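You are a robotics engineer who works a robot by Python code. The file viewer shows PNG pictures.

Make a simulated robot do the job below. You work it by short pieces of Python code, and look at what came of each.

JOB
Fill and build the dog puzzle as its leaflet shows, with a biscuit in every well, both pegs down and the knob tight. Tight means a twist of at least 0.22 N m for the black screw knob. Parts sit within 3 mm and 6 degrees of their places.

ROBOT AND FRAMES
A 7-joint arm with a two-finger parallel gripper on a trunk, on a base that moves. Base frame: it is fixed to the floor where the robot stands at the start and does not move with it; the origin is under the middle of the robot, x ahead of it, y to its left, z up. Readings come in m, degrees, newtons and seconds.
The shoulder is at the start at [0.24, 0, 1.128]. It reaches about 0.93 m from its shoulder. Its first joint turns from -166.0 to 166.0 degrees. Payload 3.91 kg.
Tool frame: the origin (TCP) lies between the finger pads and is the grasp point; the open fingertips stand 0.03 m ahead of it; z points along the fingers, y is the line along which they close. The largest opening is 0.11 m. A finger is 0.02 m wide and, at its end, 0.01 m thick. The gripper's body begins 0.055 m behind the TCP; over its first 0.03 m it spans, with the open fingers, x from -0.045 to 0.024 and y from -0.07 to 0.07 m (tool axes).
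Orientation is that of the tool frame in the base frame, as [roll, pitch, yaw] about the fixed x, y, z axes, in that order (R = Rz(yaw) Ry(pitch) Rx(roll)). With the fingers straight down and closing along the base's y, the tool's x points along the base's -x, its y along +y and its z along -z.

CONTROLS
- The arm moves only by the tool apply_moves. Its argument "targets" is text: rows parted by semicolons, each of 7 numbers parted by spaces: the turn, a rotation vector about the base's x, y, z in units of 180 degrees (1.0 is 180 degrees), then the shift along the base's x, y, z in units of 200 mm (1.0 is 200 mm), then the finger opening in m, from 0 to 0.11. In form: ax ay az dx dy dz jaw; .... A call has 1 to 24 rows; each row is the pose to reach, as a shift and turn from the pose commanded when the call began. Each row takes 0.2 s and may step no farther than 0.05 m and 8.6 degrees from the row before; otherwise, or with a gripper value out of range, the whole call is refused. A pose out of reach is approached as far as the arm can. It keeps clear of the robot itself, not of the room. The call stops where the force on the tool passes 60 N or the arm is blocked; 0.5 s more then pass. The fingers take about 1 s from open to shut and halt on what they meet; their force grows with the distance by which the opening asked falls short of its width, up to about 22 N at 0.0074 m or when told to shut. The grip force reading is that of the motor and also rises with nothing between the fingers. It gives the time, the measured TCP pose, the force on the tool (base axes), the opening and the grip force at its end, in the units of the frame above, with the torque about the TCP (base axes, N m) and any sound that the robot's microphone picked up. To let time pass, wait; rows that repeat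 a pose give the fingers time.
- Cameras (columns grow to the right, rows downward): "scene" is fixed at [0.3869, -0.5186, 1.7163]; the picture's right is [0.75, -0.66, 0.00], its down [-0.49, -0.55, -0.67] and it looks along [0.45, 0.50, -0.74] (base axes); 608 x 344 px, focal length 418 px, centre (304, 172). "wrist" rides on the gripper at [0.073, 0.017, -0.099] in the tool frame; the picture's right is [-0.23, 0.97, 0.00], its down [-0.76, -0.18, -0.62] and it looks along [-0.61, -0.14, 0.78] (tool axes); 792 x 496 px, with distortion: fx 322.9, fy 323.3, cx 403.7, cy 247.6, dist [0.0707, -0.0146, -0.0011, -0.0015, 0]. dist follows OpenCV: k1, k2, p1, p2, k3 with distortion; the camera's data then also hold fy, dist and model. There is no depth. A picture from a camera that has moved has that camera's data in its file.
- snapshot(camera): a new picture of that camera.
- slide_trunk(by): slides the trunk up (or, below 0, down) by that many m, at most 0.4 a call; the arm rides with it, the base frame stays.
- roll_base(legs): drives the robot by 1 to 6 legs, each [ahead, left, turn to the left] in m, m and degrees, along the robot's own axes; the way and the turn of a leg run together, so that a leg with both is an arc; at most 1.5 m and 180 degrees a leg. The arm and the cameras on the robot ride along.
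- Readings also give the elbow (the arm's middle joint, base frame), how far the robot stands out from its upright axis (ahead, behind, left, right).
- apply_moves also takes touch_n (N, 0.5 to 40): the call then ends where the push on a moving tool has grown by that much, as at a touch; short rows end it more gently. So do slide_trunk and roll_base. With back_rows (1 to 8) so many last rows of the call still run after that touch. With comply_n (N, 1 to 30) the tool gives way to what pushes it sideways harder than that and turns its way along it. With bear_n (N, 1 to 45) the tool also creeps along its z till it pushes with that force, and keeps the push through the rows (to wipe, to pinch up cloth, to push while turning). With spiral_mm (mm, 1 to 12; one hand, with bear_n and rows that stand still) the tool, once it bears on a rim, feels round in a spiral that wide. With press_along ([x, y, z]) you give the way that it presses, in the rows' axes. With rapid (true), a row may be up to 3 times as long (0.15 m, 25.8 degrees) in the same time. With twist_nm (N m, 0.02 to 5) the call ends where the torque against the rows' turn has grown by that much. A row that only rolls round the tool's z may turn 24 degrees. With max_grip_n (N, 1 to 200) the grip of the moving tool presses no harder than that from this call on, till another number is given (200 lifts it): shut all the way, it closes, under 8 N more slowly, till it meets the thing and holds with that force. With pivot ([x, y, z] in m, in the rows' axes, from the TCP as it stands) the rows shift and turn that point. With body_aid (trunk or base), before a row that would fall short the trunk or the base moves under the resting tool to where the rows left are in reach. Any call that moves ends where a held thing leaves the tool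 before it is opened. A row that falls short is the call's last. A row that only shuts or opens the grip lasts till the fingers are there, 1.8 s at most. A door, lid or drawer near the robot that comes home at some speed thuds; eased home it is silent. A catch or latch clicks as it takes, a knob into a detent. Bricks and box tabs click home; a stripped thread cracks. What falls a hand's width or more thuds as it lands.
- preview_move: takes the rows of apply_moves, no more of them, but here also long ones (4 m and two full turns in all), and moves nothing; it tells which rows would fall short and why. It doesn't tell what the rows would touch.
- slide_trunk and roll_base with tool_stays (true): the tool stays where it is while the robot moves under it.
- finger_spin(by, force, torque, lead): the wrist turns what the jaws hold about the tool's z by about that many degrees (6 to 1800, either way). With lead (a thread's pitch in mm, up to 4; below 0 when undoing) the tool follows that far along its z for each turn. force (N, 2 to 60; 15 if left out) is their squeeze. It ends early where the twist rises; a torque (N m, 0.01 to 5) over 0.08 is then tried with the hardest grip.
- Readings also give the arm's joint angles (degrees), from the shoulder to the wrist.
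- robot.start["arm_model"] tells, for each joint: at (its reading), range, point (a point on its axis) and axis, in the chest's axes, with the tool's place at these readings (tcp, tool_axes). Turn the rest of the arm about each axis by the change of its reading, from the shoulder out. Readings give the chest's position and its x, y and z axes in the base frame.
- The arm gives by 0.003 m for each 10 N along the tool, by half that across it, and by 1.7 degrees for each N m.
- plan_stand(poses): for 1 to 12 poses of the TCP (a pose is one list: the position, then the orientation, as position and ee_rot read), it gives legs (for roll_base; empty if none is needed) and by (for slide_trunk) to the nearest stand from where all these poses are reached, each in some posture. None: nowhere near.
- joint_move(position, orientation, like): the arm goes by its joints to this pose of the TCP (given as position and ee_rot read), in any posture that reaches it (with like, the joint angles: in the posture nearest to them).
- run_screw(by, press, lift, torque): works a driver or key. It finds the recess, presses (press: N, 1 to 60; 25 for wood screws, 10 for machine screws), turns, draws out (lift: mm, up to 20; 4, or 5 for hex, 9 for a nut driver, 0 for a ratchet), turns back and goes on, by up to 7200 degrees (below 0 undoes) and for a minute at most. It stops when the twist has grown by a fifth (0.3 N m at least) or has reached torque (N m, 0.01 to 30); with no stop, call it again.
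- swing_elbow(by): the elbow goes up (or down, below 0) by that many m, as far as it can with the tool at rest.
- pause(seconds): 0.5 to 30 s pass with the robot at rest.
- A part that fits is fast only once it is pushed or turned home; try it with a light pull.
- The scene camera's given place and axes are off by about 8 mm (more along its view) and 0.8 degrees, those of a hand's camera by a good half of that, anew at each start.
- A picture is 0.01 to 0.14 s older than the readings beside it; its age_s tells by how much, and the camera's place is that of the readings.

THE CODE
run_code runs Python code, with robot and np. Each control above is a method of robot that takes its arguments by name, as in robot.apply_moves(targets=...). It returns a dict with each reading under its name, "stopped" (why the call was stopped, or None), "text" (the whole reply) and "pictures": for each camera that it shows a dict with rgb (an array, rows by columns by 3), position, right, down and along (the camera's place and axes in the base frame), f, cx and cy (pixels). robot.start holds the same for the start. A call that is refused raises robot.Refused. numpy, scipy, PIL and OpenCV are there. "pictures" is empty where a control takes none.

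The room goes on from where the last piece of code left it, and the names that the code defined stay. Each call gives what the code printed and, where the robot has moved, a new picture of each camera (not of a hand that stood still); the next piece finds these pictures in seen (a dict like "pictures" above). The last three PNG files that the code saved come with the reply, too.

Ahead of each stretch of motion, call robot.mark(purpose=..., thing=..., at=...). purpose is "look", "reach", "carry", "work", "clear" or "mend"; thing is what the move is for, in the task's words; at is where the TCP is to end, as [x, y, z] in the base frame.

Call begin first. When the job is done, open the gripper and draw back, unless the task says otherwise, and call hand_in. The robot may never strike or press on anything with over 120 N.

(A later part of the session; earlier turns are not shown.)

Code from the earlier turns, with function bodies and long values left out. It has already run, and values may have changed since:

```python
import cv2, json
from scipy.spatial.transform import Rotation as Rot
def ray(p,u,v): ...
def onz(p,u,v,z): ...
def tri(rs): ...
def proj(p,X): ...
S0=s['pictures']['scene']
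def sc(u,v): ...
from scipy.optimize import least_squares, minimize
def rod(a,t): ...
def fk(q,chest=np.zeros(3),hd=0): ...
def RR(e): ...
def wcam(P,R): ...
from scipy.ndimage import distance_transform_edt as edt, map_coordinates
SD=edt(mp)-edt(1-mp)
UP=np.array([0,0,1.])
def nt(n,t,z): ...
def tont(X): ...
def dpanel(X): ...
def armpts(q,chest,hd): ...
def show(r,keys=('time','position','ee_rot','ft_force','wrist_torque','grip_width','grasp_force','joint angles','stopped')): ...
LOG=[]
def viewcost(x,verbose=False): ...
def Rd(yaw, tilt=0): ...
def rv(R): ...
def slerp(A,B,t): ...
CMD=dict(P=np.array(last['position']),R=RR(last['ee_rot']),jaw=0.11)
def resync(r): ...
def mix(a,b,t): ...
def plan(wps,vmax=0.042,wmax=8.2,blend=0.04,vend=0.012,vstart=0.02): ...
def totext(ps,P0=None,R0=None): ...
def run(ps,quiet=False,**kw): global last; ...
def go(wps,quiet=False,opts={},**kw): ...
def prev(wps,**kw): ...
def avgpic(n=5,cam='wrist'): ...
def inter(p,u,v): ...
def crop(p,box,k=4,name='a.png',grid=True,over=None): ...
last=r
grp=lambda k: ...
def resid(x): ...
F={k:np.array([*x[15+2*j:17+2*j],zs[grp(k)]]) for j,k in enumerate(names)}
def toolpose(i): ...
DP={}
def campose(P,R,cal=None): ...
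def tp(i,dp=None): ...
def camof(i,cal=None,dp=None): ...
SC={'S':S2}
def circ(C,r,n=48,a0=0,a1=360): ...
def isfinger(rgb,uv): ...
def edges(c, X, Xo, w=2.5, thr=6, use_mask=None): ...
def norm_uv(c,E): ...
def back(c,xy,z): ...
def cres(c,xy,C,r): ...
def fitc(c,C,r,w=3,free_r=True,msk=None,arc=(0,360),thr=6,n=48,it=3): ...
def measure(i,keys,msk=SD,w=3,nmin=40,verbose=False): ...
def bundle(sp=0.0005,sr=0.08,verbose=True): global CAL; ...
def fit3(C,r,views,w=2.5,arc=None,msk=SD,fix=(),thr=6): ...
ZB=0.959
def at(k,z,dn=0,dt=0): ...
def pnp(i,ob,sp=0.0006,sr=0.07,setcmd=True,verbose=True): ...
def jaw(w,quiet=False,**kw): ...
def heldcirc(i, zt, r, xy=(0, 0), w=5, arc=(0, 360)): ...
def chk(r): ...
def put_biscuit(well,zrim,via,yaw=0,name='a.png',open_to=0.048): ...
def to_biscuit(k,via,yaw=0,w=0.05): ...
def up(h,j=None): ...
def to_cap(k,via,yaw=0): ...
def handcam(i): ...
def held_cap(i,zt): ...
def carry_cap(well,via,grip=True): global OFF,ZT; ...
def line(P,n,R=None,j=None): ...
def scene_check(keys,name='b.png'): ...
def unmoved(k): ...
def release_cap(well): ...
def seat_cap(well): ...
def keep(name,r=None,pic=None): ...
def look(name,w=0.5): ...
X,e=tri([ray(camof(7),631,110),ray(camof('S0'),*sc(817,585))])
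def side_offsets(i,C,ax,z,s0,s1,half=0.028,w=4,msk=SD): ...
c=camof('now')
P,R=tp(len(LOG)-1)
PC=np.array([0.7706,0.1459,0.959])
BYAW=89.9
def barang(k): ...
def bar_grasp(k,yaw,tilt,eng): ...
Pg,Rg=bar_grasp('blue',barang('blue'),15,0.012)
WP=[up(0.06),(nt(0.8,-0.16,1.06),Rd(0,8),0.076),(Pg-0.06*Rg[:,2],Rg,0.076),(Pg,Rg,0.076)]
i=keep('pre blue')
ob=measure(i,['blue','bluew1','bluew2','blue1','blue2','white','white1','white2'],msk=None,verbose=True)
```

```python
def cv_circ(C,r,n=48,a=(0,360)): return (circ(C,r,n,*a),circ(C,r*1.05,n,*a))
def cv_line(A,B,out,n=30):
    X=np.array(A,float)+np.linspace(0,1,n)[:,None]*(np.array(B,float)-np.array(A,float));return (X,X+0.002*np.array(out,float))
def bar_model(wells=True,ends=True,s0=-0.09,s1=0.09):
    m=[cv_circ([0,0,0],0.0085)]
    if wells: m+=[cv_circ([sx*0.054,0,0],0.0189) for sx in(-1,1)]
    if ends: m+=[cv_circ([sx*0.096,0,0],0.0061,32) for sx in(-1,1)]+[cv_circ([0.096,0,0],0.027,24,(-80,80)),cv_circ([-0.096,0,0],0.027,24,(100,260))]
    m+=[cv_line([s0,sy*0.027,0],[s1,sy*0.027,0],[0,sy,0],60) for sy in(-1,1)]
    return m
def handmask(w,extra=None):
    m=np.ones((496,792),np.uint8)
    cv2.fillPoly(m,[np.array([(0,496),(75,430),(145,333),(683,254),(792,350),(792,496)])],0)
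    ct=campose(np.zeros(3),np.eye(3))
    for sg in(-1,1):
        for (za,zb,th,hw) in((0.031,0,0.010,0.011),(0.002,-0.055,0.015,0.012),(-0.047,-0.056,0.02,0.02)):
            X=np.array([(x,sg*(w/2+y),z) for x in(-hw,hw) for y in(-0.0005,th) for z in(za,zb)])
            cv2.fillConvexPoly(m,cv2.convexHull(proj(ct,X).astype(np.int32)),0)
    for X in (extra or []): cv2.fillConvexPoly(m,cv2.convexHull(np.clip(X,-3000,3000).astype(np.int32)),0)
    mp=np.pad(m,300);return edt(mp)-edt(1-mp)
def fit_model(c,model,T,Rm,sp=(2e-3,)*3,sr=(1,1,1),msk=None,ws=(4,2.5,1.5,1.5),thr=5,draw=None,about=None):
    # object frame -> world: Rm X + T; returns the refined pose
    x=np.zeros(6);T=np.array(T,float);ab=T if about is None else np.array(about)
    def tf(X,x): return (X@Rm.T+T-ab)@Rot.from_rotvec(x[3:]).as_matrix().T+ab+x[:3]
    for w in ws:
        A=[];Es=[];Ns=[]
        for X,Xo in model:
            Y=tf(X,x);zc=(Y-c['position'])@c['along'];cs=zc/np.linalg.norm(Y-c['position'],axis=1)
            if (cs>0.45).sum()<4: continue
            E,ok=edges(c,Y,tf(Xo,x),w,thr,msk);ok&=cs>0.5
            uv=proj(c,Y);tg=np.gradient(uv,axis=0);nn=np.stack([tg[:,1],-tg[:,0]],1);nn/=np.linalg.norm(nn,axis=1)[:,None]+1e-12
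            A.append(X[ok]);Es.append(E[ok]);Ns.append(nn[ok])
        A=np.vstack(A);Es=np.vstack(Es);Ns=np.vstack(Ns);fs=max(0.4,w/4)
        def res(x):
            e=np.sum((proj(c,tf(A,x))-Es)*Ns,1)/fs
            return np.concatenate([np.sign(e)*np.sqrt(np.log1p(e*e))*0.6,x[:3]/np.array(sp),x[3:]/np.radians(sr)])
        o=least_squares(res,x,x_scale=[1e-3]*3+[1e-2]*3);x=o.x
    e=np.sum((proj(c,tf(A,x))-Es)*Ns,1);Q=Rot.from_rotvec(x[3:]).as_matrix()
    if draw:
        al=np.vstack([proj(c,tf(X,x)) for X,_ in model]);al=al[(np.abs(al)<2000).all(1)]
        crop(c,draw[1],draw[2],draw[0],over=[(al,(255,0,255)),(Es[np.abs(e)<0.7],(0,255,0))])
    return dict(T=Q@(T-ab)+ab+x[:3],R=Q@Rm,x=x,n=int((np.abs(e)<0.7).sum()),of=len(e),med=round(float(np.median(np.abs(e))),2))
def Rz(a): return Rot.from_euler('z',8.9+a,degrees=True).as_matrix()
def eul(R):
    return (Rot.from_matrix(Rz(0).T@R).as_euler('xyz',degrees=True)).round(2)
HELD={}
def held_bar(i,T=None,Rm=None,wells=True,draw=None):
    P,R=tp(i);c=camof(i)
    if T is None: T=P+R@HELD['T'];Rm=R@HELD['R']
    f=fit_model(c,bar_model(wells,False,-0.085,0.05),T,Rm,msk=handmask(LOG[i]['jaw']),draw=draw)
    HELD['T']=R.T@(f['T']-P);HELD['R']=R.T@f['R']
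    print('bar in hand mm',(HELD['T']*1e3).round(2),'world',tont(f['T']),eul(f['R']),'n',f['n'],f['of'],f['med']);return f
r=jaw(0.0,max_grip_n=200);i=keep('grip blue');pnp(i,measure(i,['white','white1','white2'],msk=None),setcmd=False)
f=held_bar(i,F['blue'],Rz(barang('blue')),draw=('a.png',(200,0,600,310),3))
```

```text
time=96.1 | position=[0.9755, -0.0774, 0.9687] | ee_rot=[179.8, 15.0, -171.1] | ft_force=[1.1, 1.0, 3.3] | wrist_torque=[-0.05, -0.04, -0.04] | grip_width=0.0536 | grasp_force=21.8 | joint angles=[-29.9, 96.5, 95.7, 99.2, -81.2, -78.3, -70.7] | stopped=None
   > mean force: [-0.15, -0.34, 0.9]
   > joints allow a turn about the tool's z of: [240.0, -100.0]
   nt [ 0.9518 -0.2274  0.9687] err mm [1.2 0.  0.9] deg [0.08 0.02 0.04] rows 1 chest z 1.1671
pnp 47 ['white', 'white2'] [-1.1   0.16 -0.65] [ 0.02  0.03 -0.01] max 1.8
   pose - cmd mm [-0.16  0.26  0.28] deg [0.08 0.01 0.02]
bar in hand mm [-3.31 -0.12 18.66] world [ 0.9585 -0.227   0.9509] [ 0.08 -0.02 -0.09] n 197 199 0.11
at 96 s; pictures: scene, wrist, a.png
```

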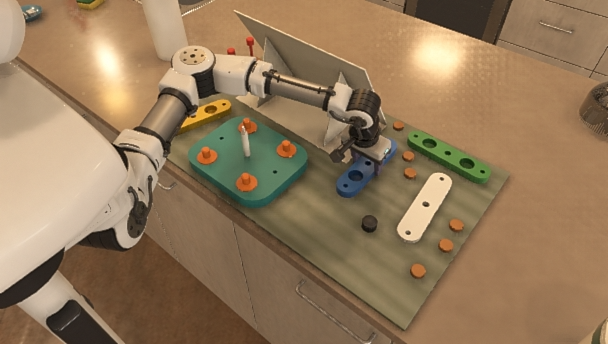

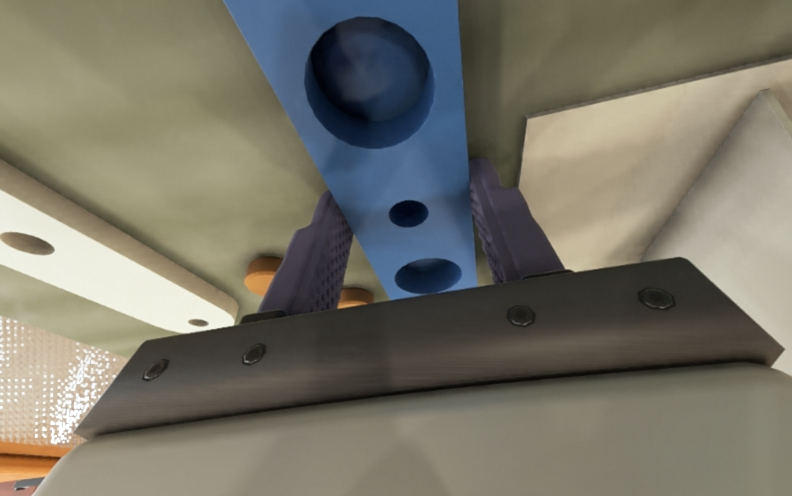

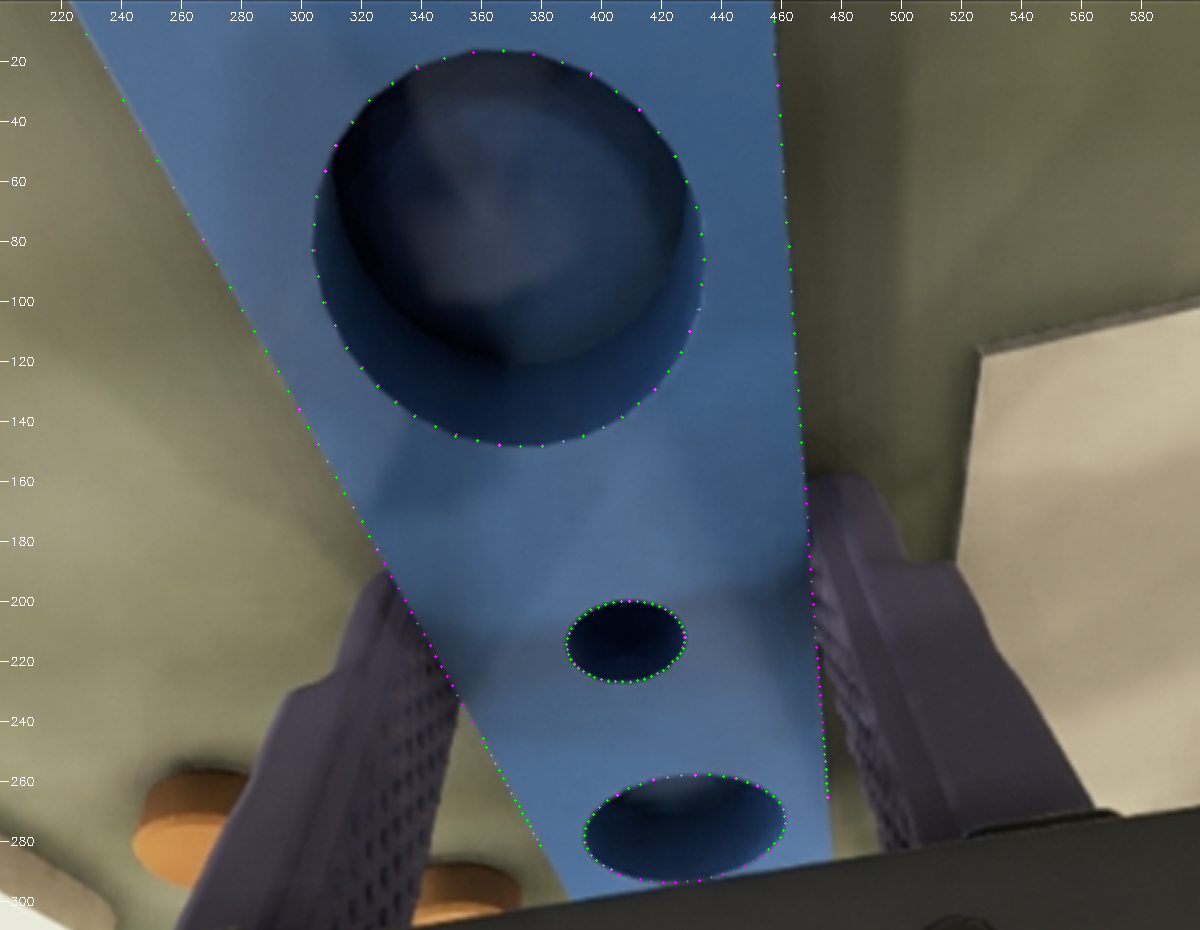

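```python
def tool_for_bar(ztop,ang,dn=0,dt=0):
    R=Rz(ang)@HELD['R'].T;return at(PC,ztop,dn,dt)-R@HELD['T'],R
Ph,Rh=tool_for_bar(1.078,BYAW-180);Pe,_=tool_for_bar(0.981,BYAW-180)
WP=[up(0.028),(nt(0.87,-0.225,1.085),Rd(-18,15),None),(nt(0.80,-0.10,1.12),Rd(-68,15),None),(Ph+[0,0,0.022],Rh,None),(Ph,Rh,None)]
prev(WP+[(Pe,Rh,None)])
robot.mark(purpose='carry',thing='blue bar',at=Pe.tolist())
r=go(WP);i=keep('hover blue');f=held_bar(i)
```

```text
18 every row is in reach
time=99.5 | position=[0.7732, 0.1525, 1.0942] | ee_rot=[179.5, 14.9, 98.8] | ft_force=[-1.3, -1.0, -1.3] | wrist_torque=[0.03, 0.0, 0.0] | grip_width=0.0536 | grasp_force=22.4 | joint angles=[-77.7, 88.6, 68.6, 119.2, -110.5, -98.7, 44.9] | stopped=None
   > joints allow a turn about the tool's z of: [130.0, -150.0]
   nt [0.7875 0.031  1.0942] err mm [ 3.8 -1.3 -1. ] deg [ 0.15 -0.35  0.01] rows 15 chest z 1.1644
bar in hand mm [-3.39 -0.14 18.76] world [0.7867 0.0238 1.0771] [  0.43  -0.08 -90.11] n 187 198 0.13
at 100 s; pictures: scene, wrist
```

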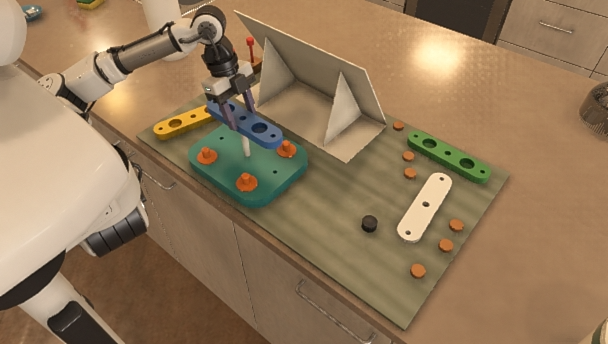

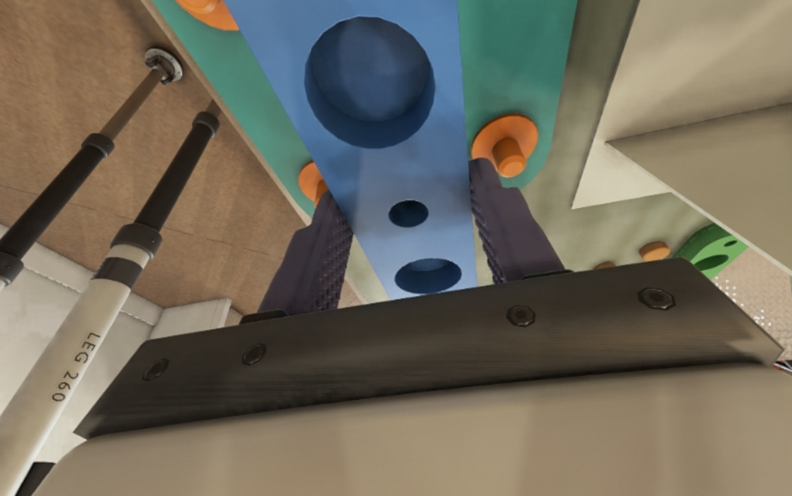

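```python
for i in (1,2,3):
    print(i,side_offsets(i,PC,Rz(BYAW)[:,0],ZB,-.06,.06,0.115,8),side_offsets(i,PC,Rz(BYAW-90)[:,0],ZB,-.06,.06,0.135,8))
c=camof(3);crop(c,(190,0,450,230),5,'a.png',over=[(proj(c,circ(at(PC,ZB,sn*0.068,st*0.088),0.045,60)),(255,0,255)) for sn in(-1,1) for st in(-1,1)]);
```

```text
1 [None, (-109.93, -0.04, 38, 0.1)] [(134.91, 0.02, 40, 0.04), (-134.87, 0.03, 40, 0.15)]
2 [None, (-109.93, -0.06, 37, 0.07)] [(134.88, 0.03, 40, 0.05), (-134.88, -0.0, 40, 0.12)]
3 [(110.11, 0.02, 38, 0.16), (-109.85, -0.0, 40, 0.05)] [None, (-134.94, 0.15, 35, 0.18)]
at 100 s; pictures: a.png
```

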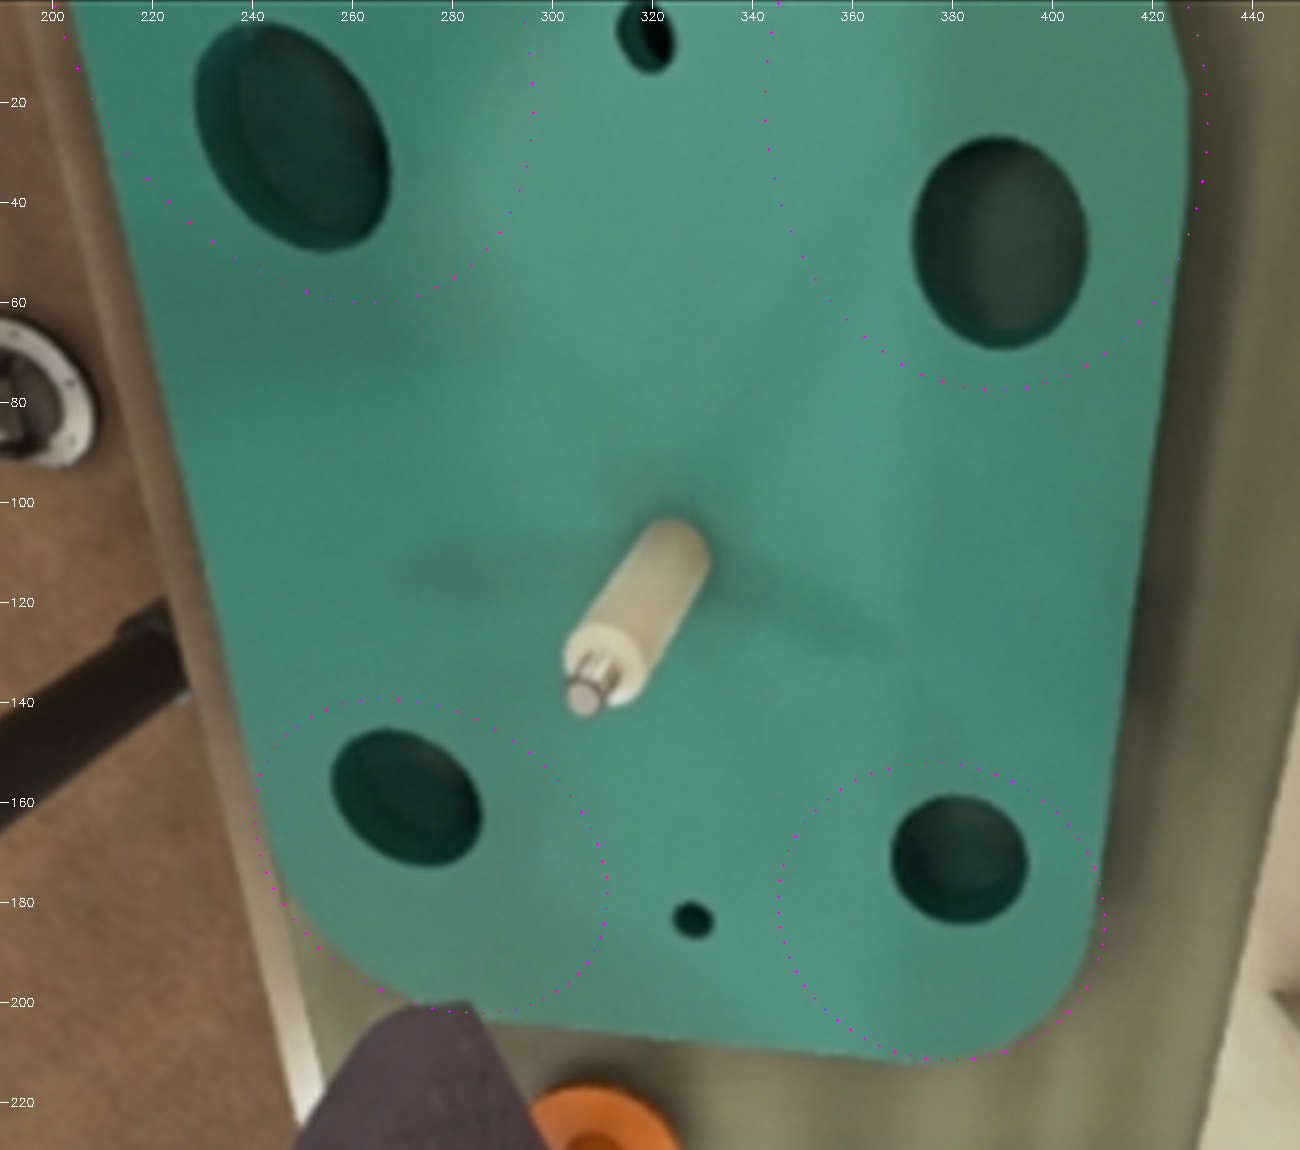

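```python
def base_model(holes=True):
    m=[cv_line([sx*.11,-.083,0],[sx*.11,.083,0],[sx,0,0],50) for sx in(-1,1)]+[cv_line([-.058,sy*.135,0],[.058,sy*.135,0],[0,sy,0],40) for sy in(-1,1)]
    for sx,sy,a in((1,1,0),(-1,1,90),(-1,-1,180),(1,-1,270)): m.append(cv_circ([sx*.06,sy*.085,0],0.0497,24,(a,a+90)))
    if holes: m+=[cv_circ([0,sy*.096,0],0.0058,32) for sy in(-1,1)]
    return m
def bar_hull(c,T,Rm,th=0.022):
    X=np.vstack([circ([sx*.096,0,z],0.028,24) for sx in(-1,1) for z in(0,-th)]+[np.array([[x,y,z] for x in np.linspace(-.09,.09,19) for y in(-.028,.028) for z in(0,-th)])])@Rm.T+T
    d=X-c['position'];X=X[(d@c['along'])/np.linalg.norm(d,axis=1)>0.5];return proj(c,X)
def cap_hulls(c):
    out=[]
    for k in('wFL','wFR','wBL','wBR'):
        X=np.vstack([circ(at(k,0.99),0.0105,12),circ(at(k,0.963),0.0105,12)]);d=X-c['position']
        if ((d@c['along'])/np.linalg.norm(d,axis=1)).min()>0.4: out.append(proj(c,X))
    return out
RB=Rz(BYAW-90)
def locate(i,extra=(),holes=False,draw=None,setcmd=True,model=None):
    # correct the hand's pose of picture i from the puzzle base
    DP.pop(i,None);c=camof(i);P,R=tp(i)
    f=fit_model(c,base_model(holes) if model is None else model,PC,RB,sp=(7e-4,)*3,sr=(.07,)*3,msk=handmask(LOG[i]['jaw'],list(extra)+cap_hulls(c)),about=P,draw=draw)
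    DP[i]=-f['x'];P,R=tp(i)
    print('locate',i,(DP[i][:3]*1e3).round(2),np.degrees(DP[i][3:]).round(2),f['n'],f['of'],f['med'],'| pose - cmd',((P-CMD['P'])*1e3).round(1))
    if setcmd: CMD['P']=P;CMD['R']=R
    return P,R
c=camof(1);f=fit_model(c,base_model(),PC,RB,msk=SD,draw=('b.png',(90,0,470,270),4));print(f)
i=len(LOG)-1
def bar_world(i): P,R=tp(i);return P+R@HELD['T'],R@HELD['R']
locate(i,[bar_hull(camof(i),*bar_world(i))],draw=('a.png',(120,0,620,260),3))
T,Rm=bar_world(i);print('bar - post nt mm',(tont(T-PC)*1e3).round(2),eul(Rm))
SC['now']=avgpic(3,'scene');c=camof('now')
fb=fit_model(c,base_model(),PC,RB,sp=(2e-3,2e-3,1e-5),sr=(.001,.001,1),ws=(2,1.5,1.5));print('scene base',tont(fb['T']-PC)*1e3,eul(fb['R']),fb['n'],fb['med'])
fs=fit_model(c,bar_model(),T,Rm,sp=(2e-3,2e-3,1e-5),sr=(.001,.001,1),ws=(2,1.5,1.5));print('scene bar',tont(fs['T']-PC)*1e3,eul(fs['R']),fs['n'],fs['med'])
```

```text
{'T': array([0.7707, 0.1458, 0.9586]), 'R': array([[ 0.9881, -0.1536, -0.0014],
       [ 0.1536,  0.9881,  0.0003],
       [ 0.0013, -0.0005,  1.    ]]), 'x': array([ 0.0001, -0.0001, -0.0004, -0.0003, -0.0014,  0.0006]), 'n': 278, 'of': 278, 'med': 0.13}
locate 48 [ 0.05 -0.05  1.  ] [-0.02 -0.   -0.03] 89 89 0.1 | pose - cmd [ 3.  -0.6  0.2]
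bar - post nt mm [  2.89  -1.18 119.07] [  0.43  -0.1  -90.14]
scene base [-0.1259  0.059   0.    ] [ 0.   -0.   -0.17] 280 0.15
scene bar [  2.8917  -0.6577 119.0677] [  0.43  -0.1  -90.38] 292 0.2
at 100 s; pictures: b.png, a.png
```

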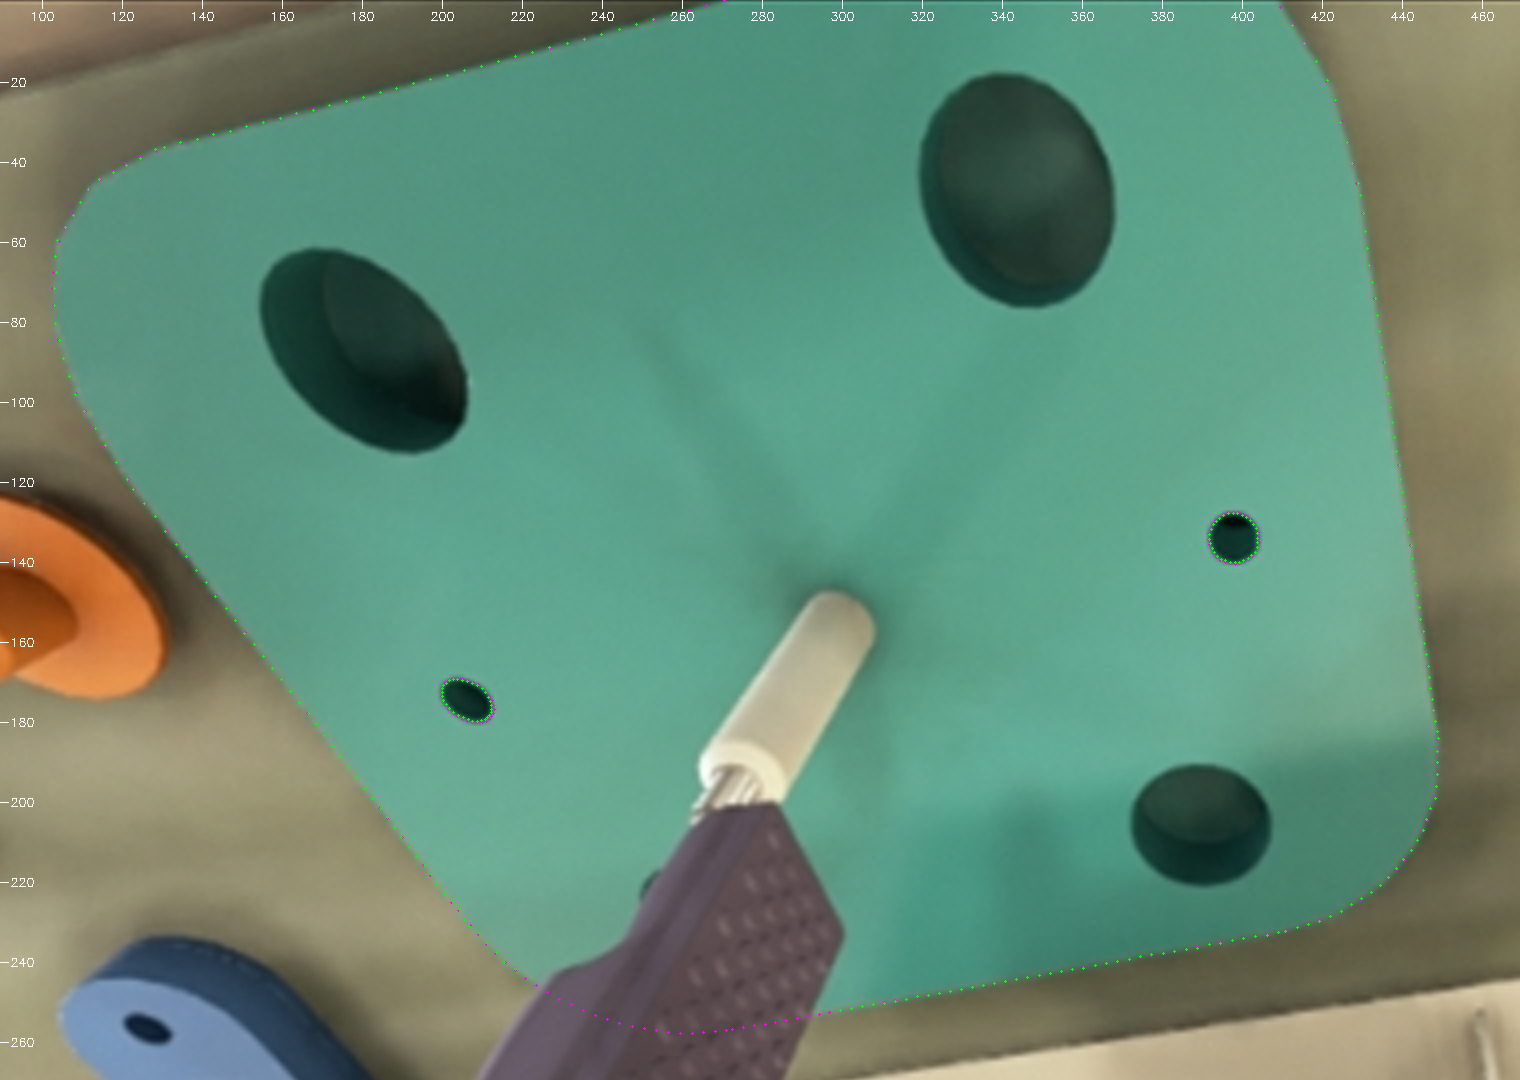

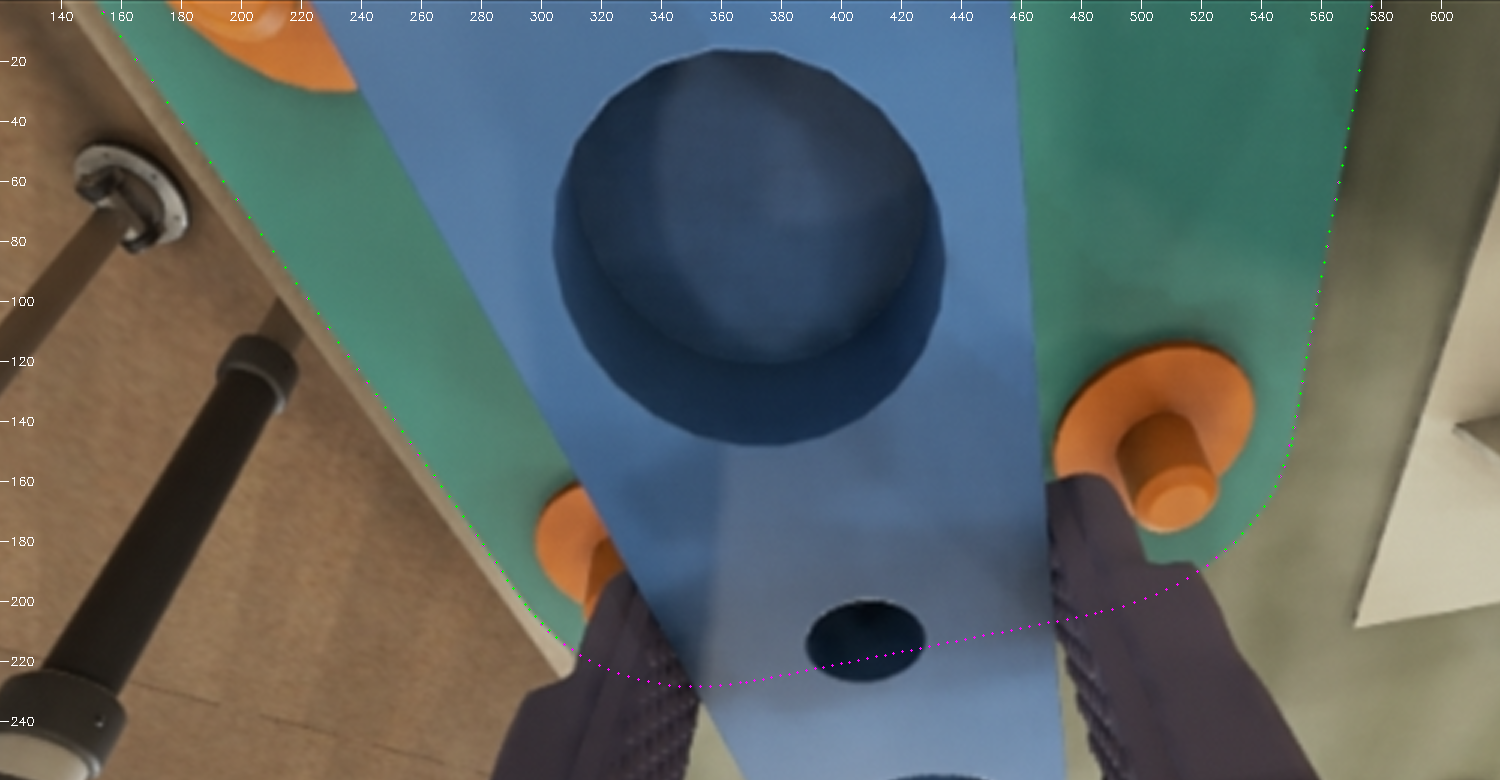

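```python
def bar_status(name,wells=True,scene=True,th=0.022):
    i=keep(name);held_bar(i,wells=wells)
    locate(i,[bar_hull(camof(i),*bar_world(i),th)])
    T,Rm=bar_world(i);print('bar - post nt mm',(tont(T-PC)*1e3).round(2),eul(Rm))
    if scene:
        SC['now']=avgpic(2,'scene');c=camof('now')
        fb=fit_model(c,base_model(False),PC,RB,sp=(2e-3,2e-3,1e-5),sr=(.001,.001,1),ws=(2,1.5,1.5))
        fs=fit_model(c,bar_model(wells),T,Rm,sp=(2e-3,2e-3,1e-5),sr=(.001,.001,1),ws=(2,1.5,1.5))
        print('scene base',(tont(fb['T']-PC)*1e3).round(2)[:2],eul(fb['R'])[2],fb['n'],'bar',(tont(fs['T']-PC)*1e3).round(2)[:2],eul(fs['R'])[2],fs['n'])
    return i
P1,R1=tool_for_bar(1.061,BYAW-180,0,-0.0002)
r=run([(P1+[0,0,0.013],R1,0),(P1+[0,0,0.007],R1,0),(P1+[0,0,0.002],R1,0),(P1,R1,0)],touch_n=5)
i=bar_status('stud blue');crop(i,(350,170,470,250),8,'a.png');
```

```text
time=100.7 | position=[0.7695, 0.1526, 1.0783] | ee_rot=[-179.6, 14.8, 99.0] | ft_force=[0.0, -0.8, -1.3] | wrist_torque=[0.0, 0.02, -0.02] | grip_width=0.0536 | grasp_force=21.6 | joint angles=[-78.3, 87.1, 70.3, 120.3, -108.9, -98.4, 44.9] | stopped=None
   > joints allow a turn about the tool's z of: [130.0, -170.0]
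   nt [0.7838 0.0317 1.0783] err mm [-0.  -1.1  0. ] deg [-0.03  0.36 -0.03] rows 4 chest z 1.1644
bar in hand mm [-3.39 -0.15 18.76] world [0.7838 0.0238 1.0604] [ -0.42   0.06 -90.14] n 188 198 0.14
locate 49 [0.2  0.06 0.49] [-0.02 -0.01 -0.01] 90 90 0.08 | pose - cmd [ 0.3 -0.8 -0.1]
bar - post nt mm [  0.06  -1.07 101.85] [ -0.41   0.05 -90.15]
scene base [-0.23  0.05] -0.08 206 bar [-0.12 -0.31] -90.25 283
at 101 s; pictures: scene, wrist, a.png
```

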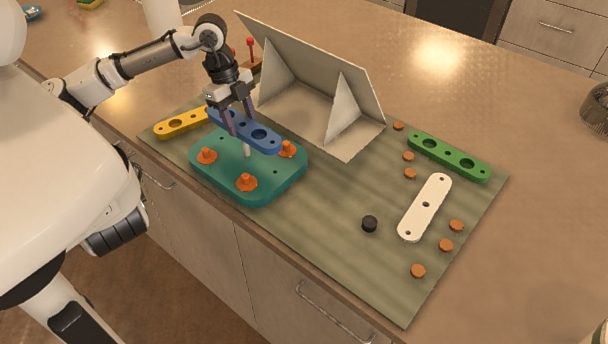

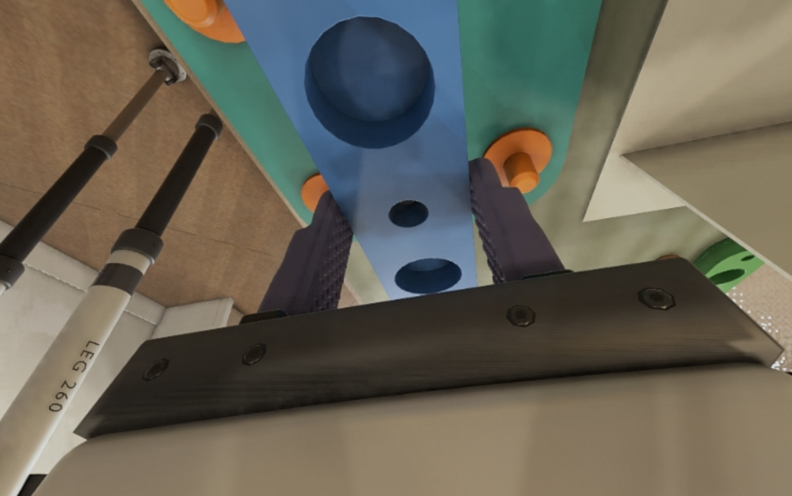

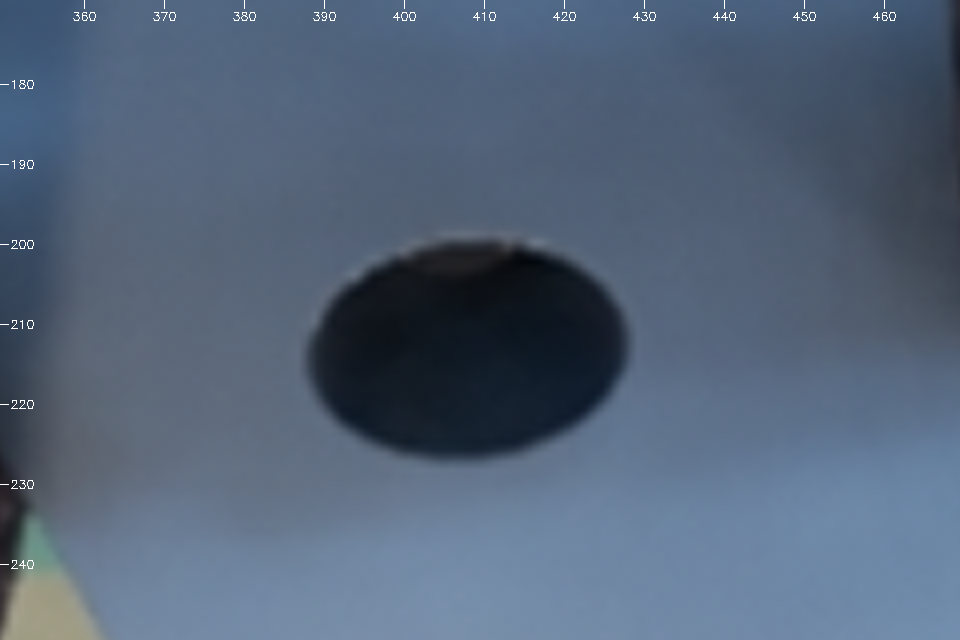

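```python
def slide_bar(ztop,ang,dn=0,dt=0,touch=7):
    Pe,Re=tool_for_bar(ztop,ang,dn,dt);Rm=slerp(CMD['R'],Re,0.5)
    Rm=Rot.from_rotvec([0,0,rv(Re@Rm.T)[2]]).as_matrix()@Rm
    h=CMD['P'][2]-Pe[2];hs=[h-0.001,h-0.004];hs+=list(np.linspace(h-0.004,0.005,max(2,int(np.ceil((h-0.009)/0.01))+1))[1:])+[0.002,0,-0.0015]
    return run([(Pe+[0,0,x],Rm,0.0) for x in hs],touch_n=touch)
r=slide_bar(0.981,BYAW-180,0,-0.0003);i=bar_status('seat blue')
```

```text
time=104.8 | position=[0.7686, 0.1529, 0.9977] | ee_rot=[179.8, 15.2, 98.9] | ft_force=[1.9, -0.8, 3.6] | wrist_torque=[-0.14, 0.06, -0.09] | grip_width=0.0536 | grasp_force=22.0 | joint angles=[-81.0, 80.7, 79.9, 123.3, -98.8, -93.3, 47.4] | stopped=None
   > joints allow a turn about the tool's z of: [120.0, -230.0]
   nt [0.783  0.0321 0.9977] err mm [-0.9 -0.7  0.9] deg [-0.32 -0.43  0.02] rows 13 chest z 1.1653
bar in hand mm [-3.28 -0.15 18.87] world [0.7828 0.0242 0.9799] [  0.38  -0.07 -90.04] n 141 160 0.21
locate 50 [0.34 0.06 0.76] [ 0.02 -0.    0.02] 69 70 0.1 | pose - cmd [-0.7 -0.5  1.3]
bar - post nt mm [-0.73 -0.67 21.65] [  0.38  -0.05 -90.02]
scene base [-0.04 -0.04] -0.26 228 bar [-0.81  0.37] -90.07 240
at 105 s; pictures: scene, wrist
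```

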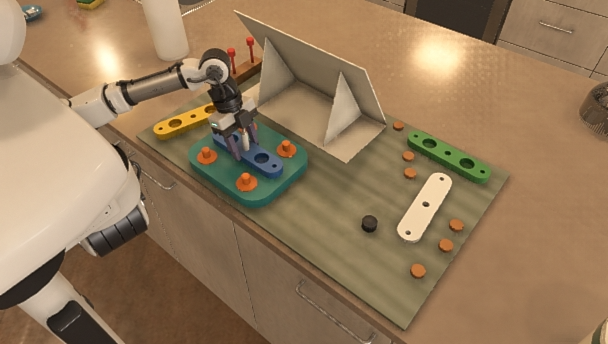

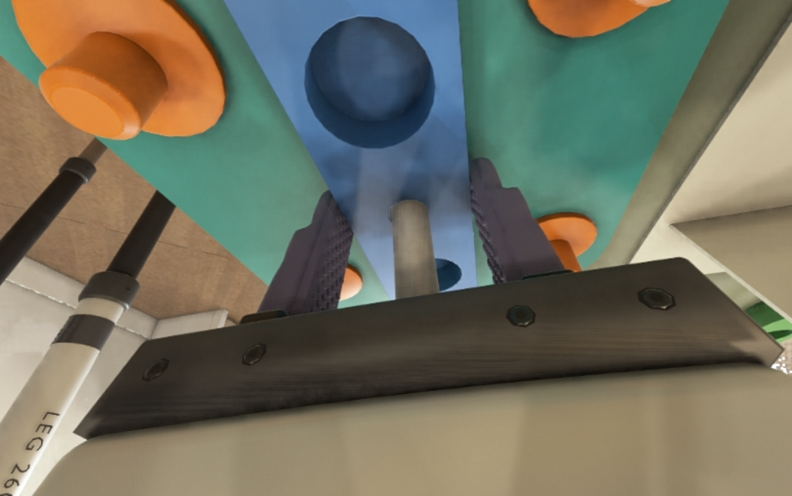

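```python
def scene_bar(ztop,wells=True,draw=None):
    SC['now']=avgpic(3,'scene');c=camof('now')
    fb=fit_model(c,base_model(False),PC,RB,sp=(2e-3,2e-3,1e-5),sr=(.001,.001,1),ws=(2,1.5,1.5))
    fs=fit_model(c,bar_model(wells),at(PC,ztop),Rz(BYAW),sp=(2e-3,2e-3,1e-5),sr=(.001,.001,2),ws=(2,1.5,1.5),draw=draw)
    print('scene base',(tont(fb['T']-PC)*1e3).round(2)[:2],eul(fb['R'])[2],fb['n'],'bar',(tont(fs['T']-PC)*1e3).round(2)[:2],eul(fs['R'])[2],fs['n'],fs['med']);return fs
robot.mark(purpose='clear',thing='blue bar',at=(CMD['P']+[0,0,0.08]).tolist())
r=jaw(0.072);i=look('rel blue',0.3);unmoved('b8')
to_biscuit('b8',[(CMD['P']+[0,0,0.09],None,None),(nt(0.78,-0.15,1.09),Rd(-55,8),0.06)])
scene_bar(0.9808,draw=('a.png',(180,105,320,215),8))
```

```text
time=105.9 | position=[0.7686, 0.1529, 0.9977] | ee_rot=[179.8, 15.2, 98.9] | ft_force=[0.4, 0.5, 0.1] | wrist_torque=[-0.01, -0.01, -0.01] | grip_width=0.0718 | grasp_force=0.1 | joint angles=[-81.1, 80.7, 79.9, 123.4, -98.8, -93.3, 47.4] | stopped=None
   > mean force: [0.14, -0.07, 0.19]
   > joints allow a turn about the tool's z of: [120.0, -230.0]
   nt [0.783  0.0321 0.9977] err mm [-0.2 -0.2 -0.3] deg [-0.12 -0.06 -0.06] rows 1 chest z 1.1651
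   rel blue 51 fused - cmd mm [-0.3 -0.1 -0.8]
scene {'b8': ([0.2, -0.5], 48)}
at b8 [0.8, -0.9, 0.1] [3.9, 101.3, 101.5, 91.0, -101.6, -78.5, -92.4]
   pre b8 52 fused - cmd mm [-1.4  1.3 -3.5]
scene base [-0.24  0.01] -0.06 169 bar [-1.03  0.31] 90.05 216 0.24
at 110 s; pictures: scene, wrist, a.png
```

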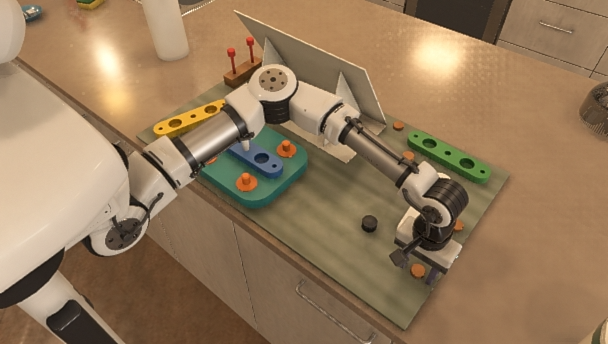

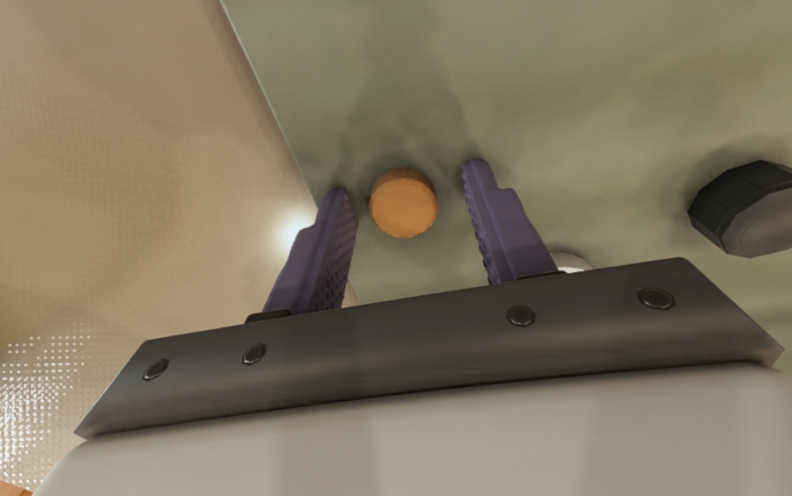

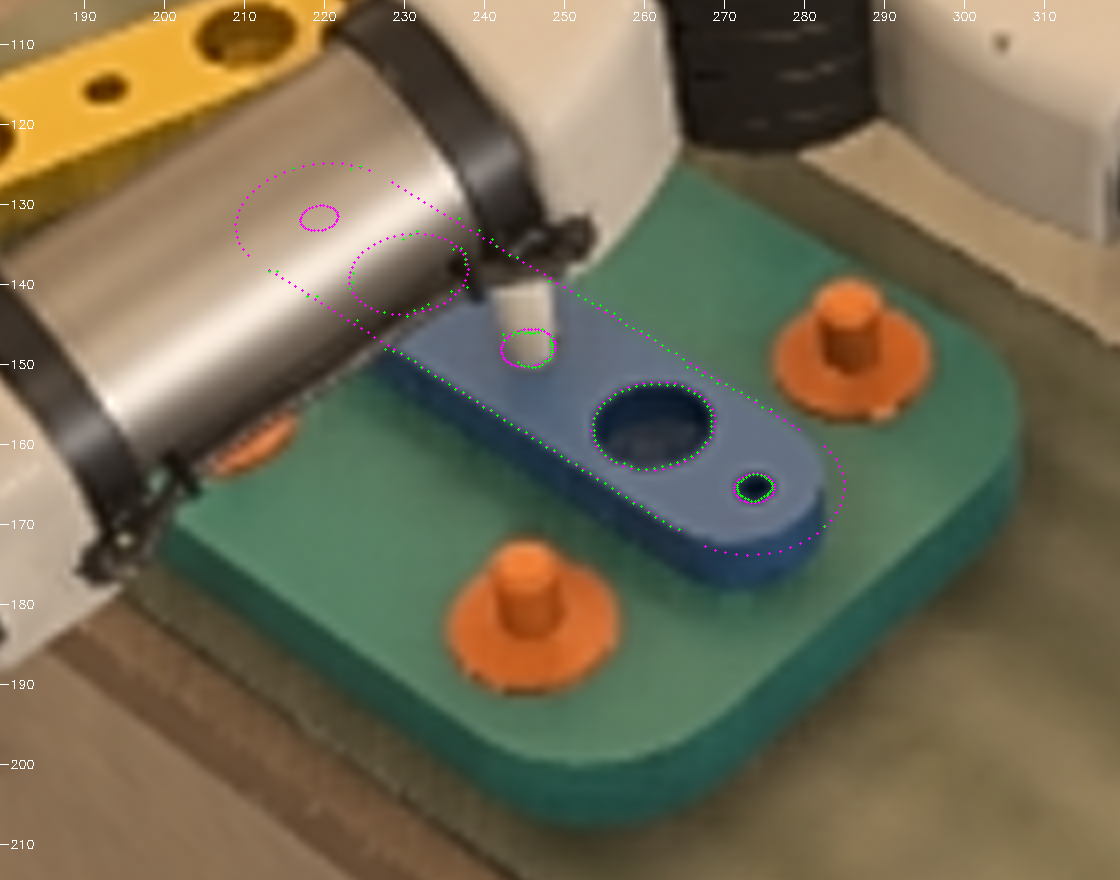

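```python
def bar_model(wells=True,ends=True,s0=-0.086,s1=0.086,centre=True):
    m=[cv_circ([0,0,0],0.0085)] if centre else []
    if wells: m+=[cv_circ([sx*0.054,0,0],0.0189) for sx in(-1,1)]
    if ends: m+=[cv_circ([sx*0.096,0,0],0.0061,32) for sx in(-1,1)]+[cv_circ([0.088,0,0],0.027,24,(-80,80)),cv_circ([-0.088,0,0],0.027,24,(100,260))]
    m+=[cv_line([s0,sy*0.027,0],[s1,sy*0.027,0],[0,sy,0],60) for sy in(-1,1)]
    return m
def set_wells(dn,dt,z):
    F['L']=at(PC,z,dn,dt)+0.054*Rz(BYAW)[:,0];F['R']=at(PC,z,dn,dt)-0.054*Rz(BYAW)[:,0]
set_wells(-0.0007,0,0.9808)
put_biscuit('L',0.9818,[up(0.09),(nt(0.784,-0.1,1.10),None,None),(at('L',1.10,0,-0.005),None,None)],open_to=0.044)
i=len(LOG)-1
locate(i,[bar_hull(camof(i),at(PC,0.9808),Rz(BYAW))],setcmd=False)
f=fit_model(camof(i),bar_model(centre=False),at(PC,0.9808),Rz(BYAW),sr=(.05,.05,1),msk=handmask(0.044));print(tont(f['T']-PC)*1e3,eul(f['R']),f['n'],f['of'])
unmoved('b7')
to_biscuit('b7',[up(0.09,0.05),(nt(0.80,-0.1,1.10),None,None)])
```

```text
grip 0.0292 8.6
   grip 53 fused - cmd mm [-0.7  0.6 -1.8]
held [1. 0.] 0.019
   at well 54 fused - cmd mm [ 0.7 -0.8  0.3]
force [-0.4, -0.1, -0.3] width 0.0291
   released 55 fused - cmd mm [ 0.6 -0.6  0.2]
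locate 55 [ 0.   -0.16  0.67] [-0.02  0.02  0.  ] 61 61 0.09 | pose - cmd [ 0.5 -0.6  0.8]
[-0.4371  0.1131 21.8055] [ 0.02  0.04 89.96] 268 283
scene {'b7': ([0.3, -0.7], 47)}
at b7 [-0.7, 0.5, 0.2] [9.0, 96.2, 98.9, 68.8, -99.2, -84.0, -76.7]
   pre b7 56 fused - cmd mm [ 0.6 -0.4 -1.1]
at 121 s; pictures: scene, wrist, a.png
```

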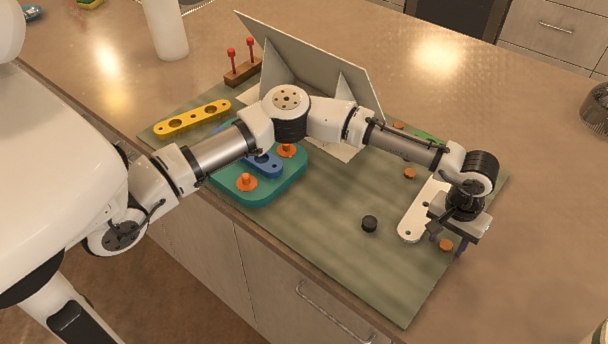

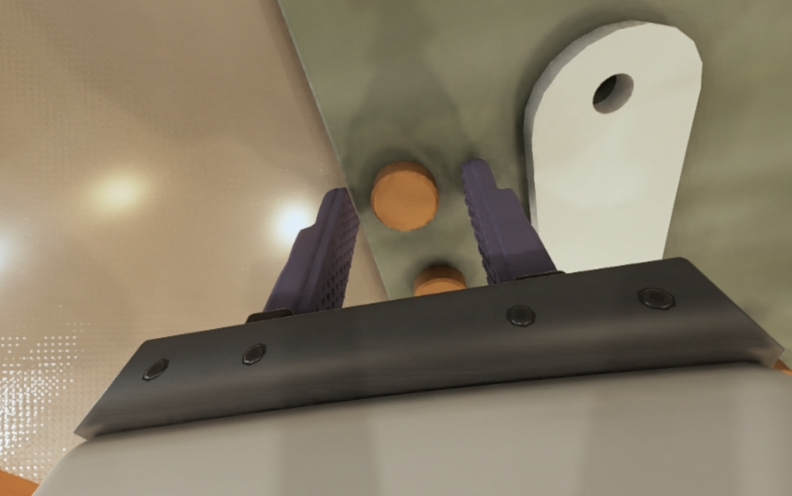

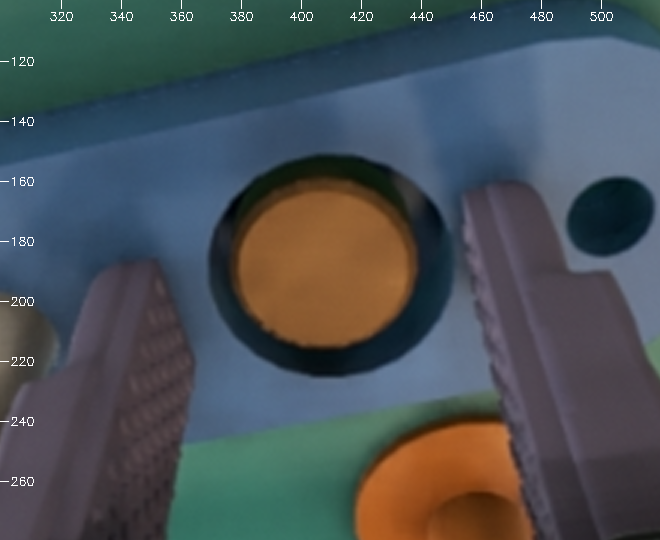

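```python
def bar_on_post(z,wells=True,draw=None):
    i=len(LOG)-1;hull=bar_hull(camof(i),at(PC,z),Rz(BYAW),z-ZB)
    locate(i,[hull],setcmd=False)
    f=fit_model(camof(i),bar_model(wells,centre=False),at(PC,z),Rz(BYAW),sr=(.05,.05,1),msk=handmask(LOG[i]['jaw']),draw=draw);print('bar on post',(tont(f['T']-PC)*1e3).round(2),eul(f['R']),f['n'],f['of']);return f
set_wells(-0.0004,0.0001,0.9808)
put_biscuit('R',0.9818,[up(0.08),(nt(0.79,-0.15,1.075),None,None)],open_to=0.044)
bar_on_post(0.9808)
Pg,Rg=bar_grasp('yel',barang('yel'),0,0.014)
robot.mark(purpose='reach',thing='yellow bar',at=Pg.tolist())
WP=[up(0.095),(nt(0.79,0.1,1.105),Rd(-8),0.076),(Pg+[0,0,0.08],Rg,0.076),(Pg+[0,0,0.04],Rg,0.076)]
r=go(WP);i=keep('pre yel')
f=fit_model(camof(i),bar_model(),F['yel'],Rz(barang('yel')),sr=(.05,.05,1),msk=handmask(0.076));print((tont(f['T']-F['yel'])*1e3).round(2),eul(f['R']),f['n'],f['of'])
```

```text
grip 0.029 10.9
   grip 57 fused - cmd mm [ 0.1 -0.1  1.1]
held [-0.7 -0. ] 0.0232
   at well 58 fused - cmd mm [-0.5 -0.2 -2. ]
force [-0.4, 0.2, 1.3] width 0.029
   released 59 fused - cmd mm [-0.5 -0.4 -1.4]
locate 59 [-0.16 -0.46  0.74] [0.   0.   0.01] 35 38 0.19 | pose - cmd [-0.5 -0.8 -0.4]
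bar on post [-0.59  0.07 21.75] [ 0.03 -0.02 89.93] 212 219
time=129.9 | position=[0.7501, 0.3797, 1.0099] | ee_rot=[-179.7, 0.1, 171.4] | ft_force=[0.5, 0.1, 0.5] | wrist_torque=[-0.01, -0.03, 0.02] | grip_width=0.0759 | grasp_force=0.0 | joint angles=[-89.5, 91.5, 83.6, 101.7, -93.1, -95.9, 5.3] | stopped=None
   > joints allow a turn about the tool's z of: [160.0, -180.0]
   nt [0.7998 0.2591 1.0099] err mm [-1.2  0.6  3. ] deg [-0.31 -0.05 -0.16] rows 12 chest z 1.1609
[-0.32 -0.55 -0.12] [ -0.     0.01 -17.33] 240 241
at 130 s; pictures: scene, wrist, a.png
```

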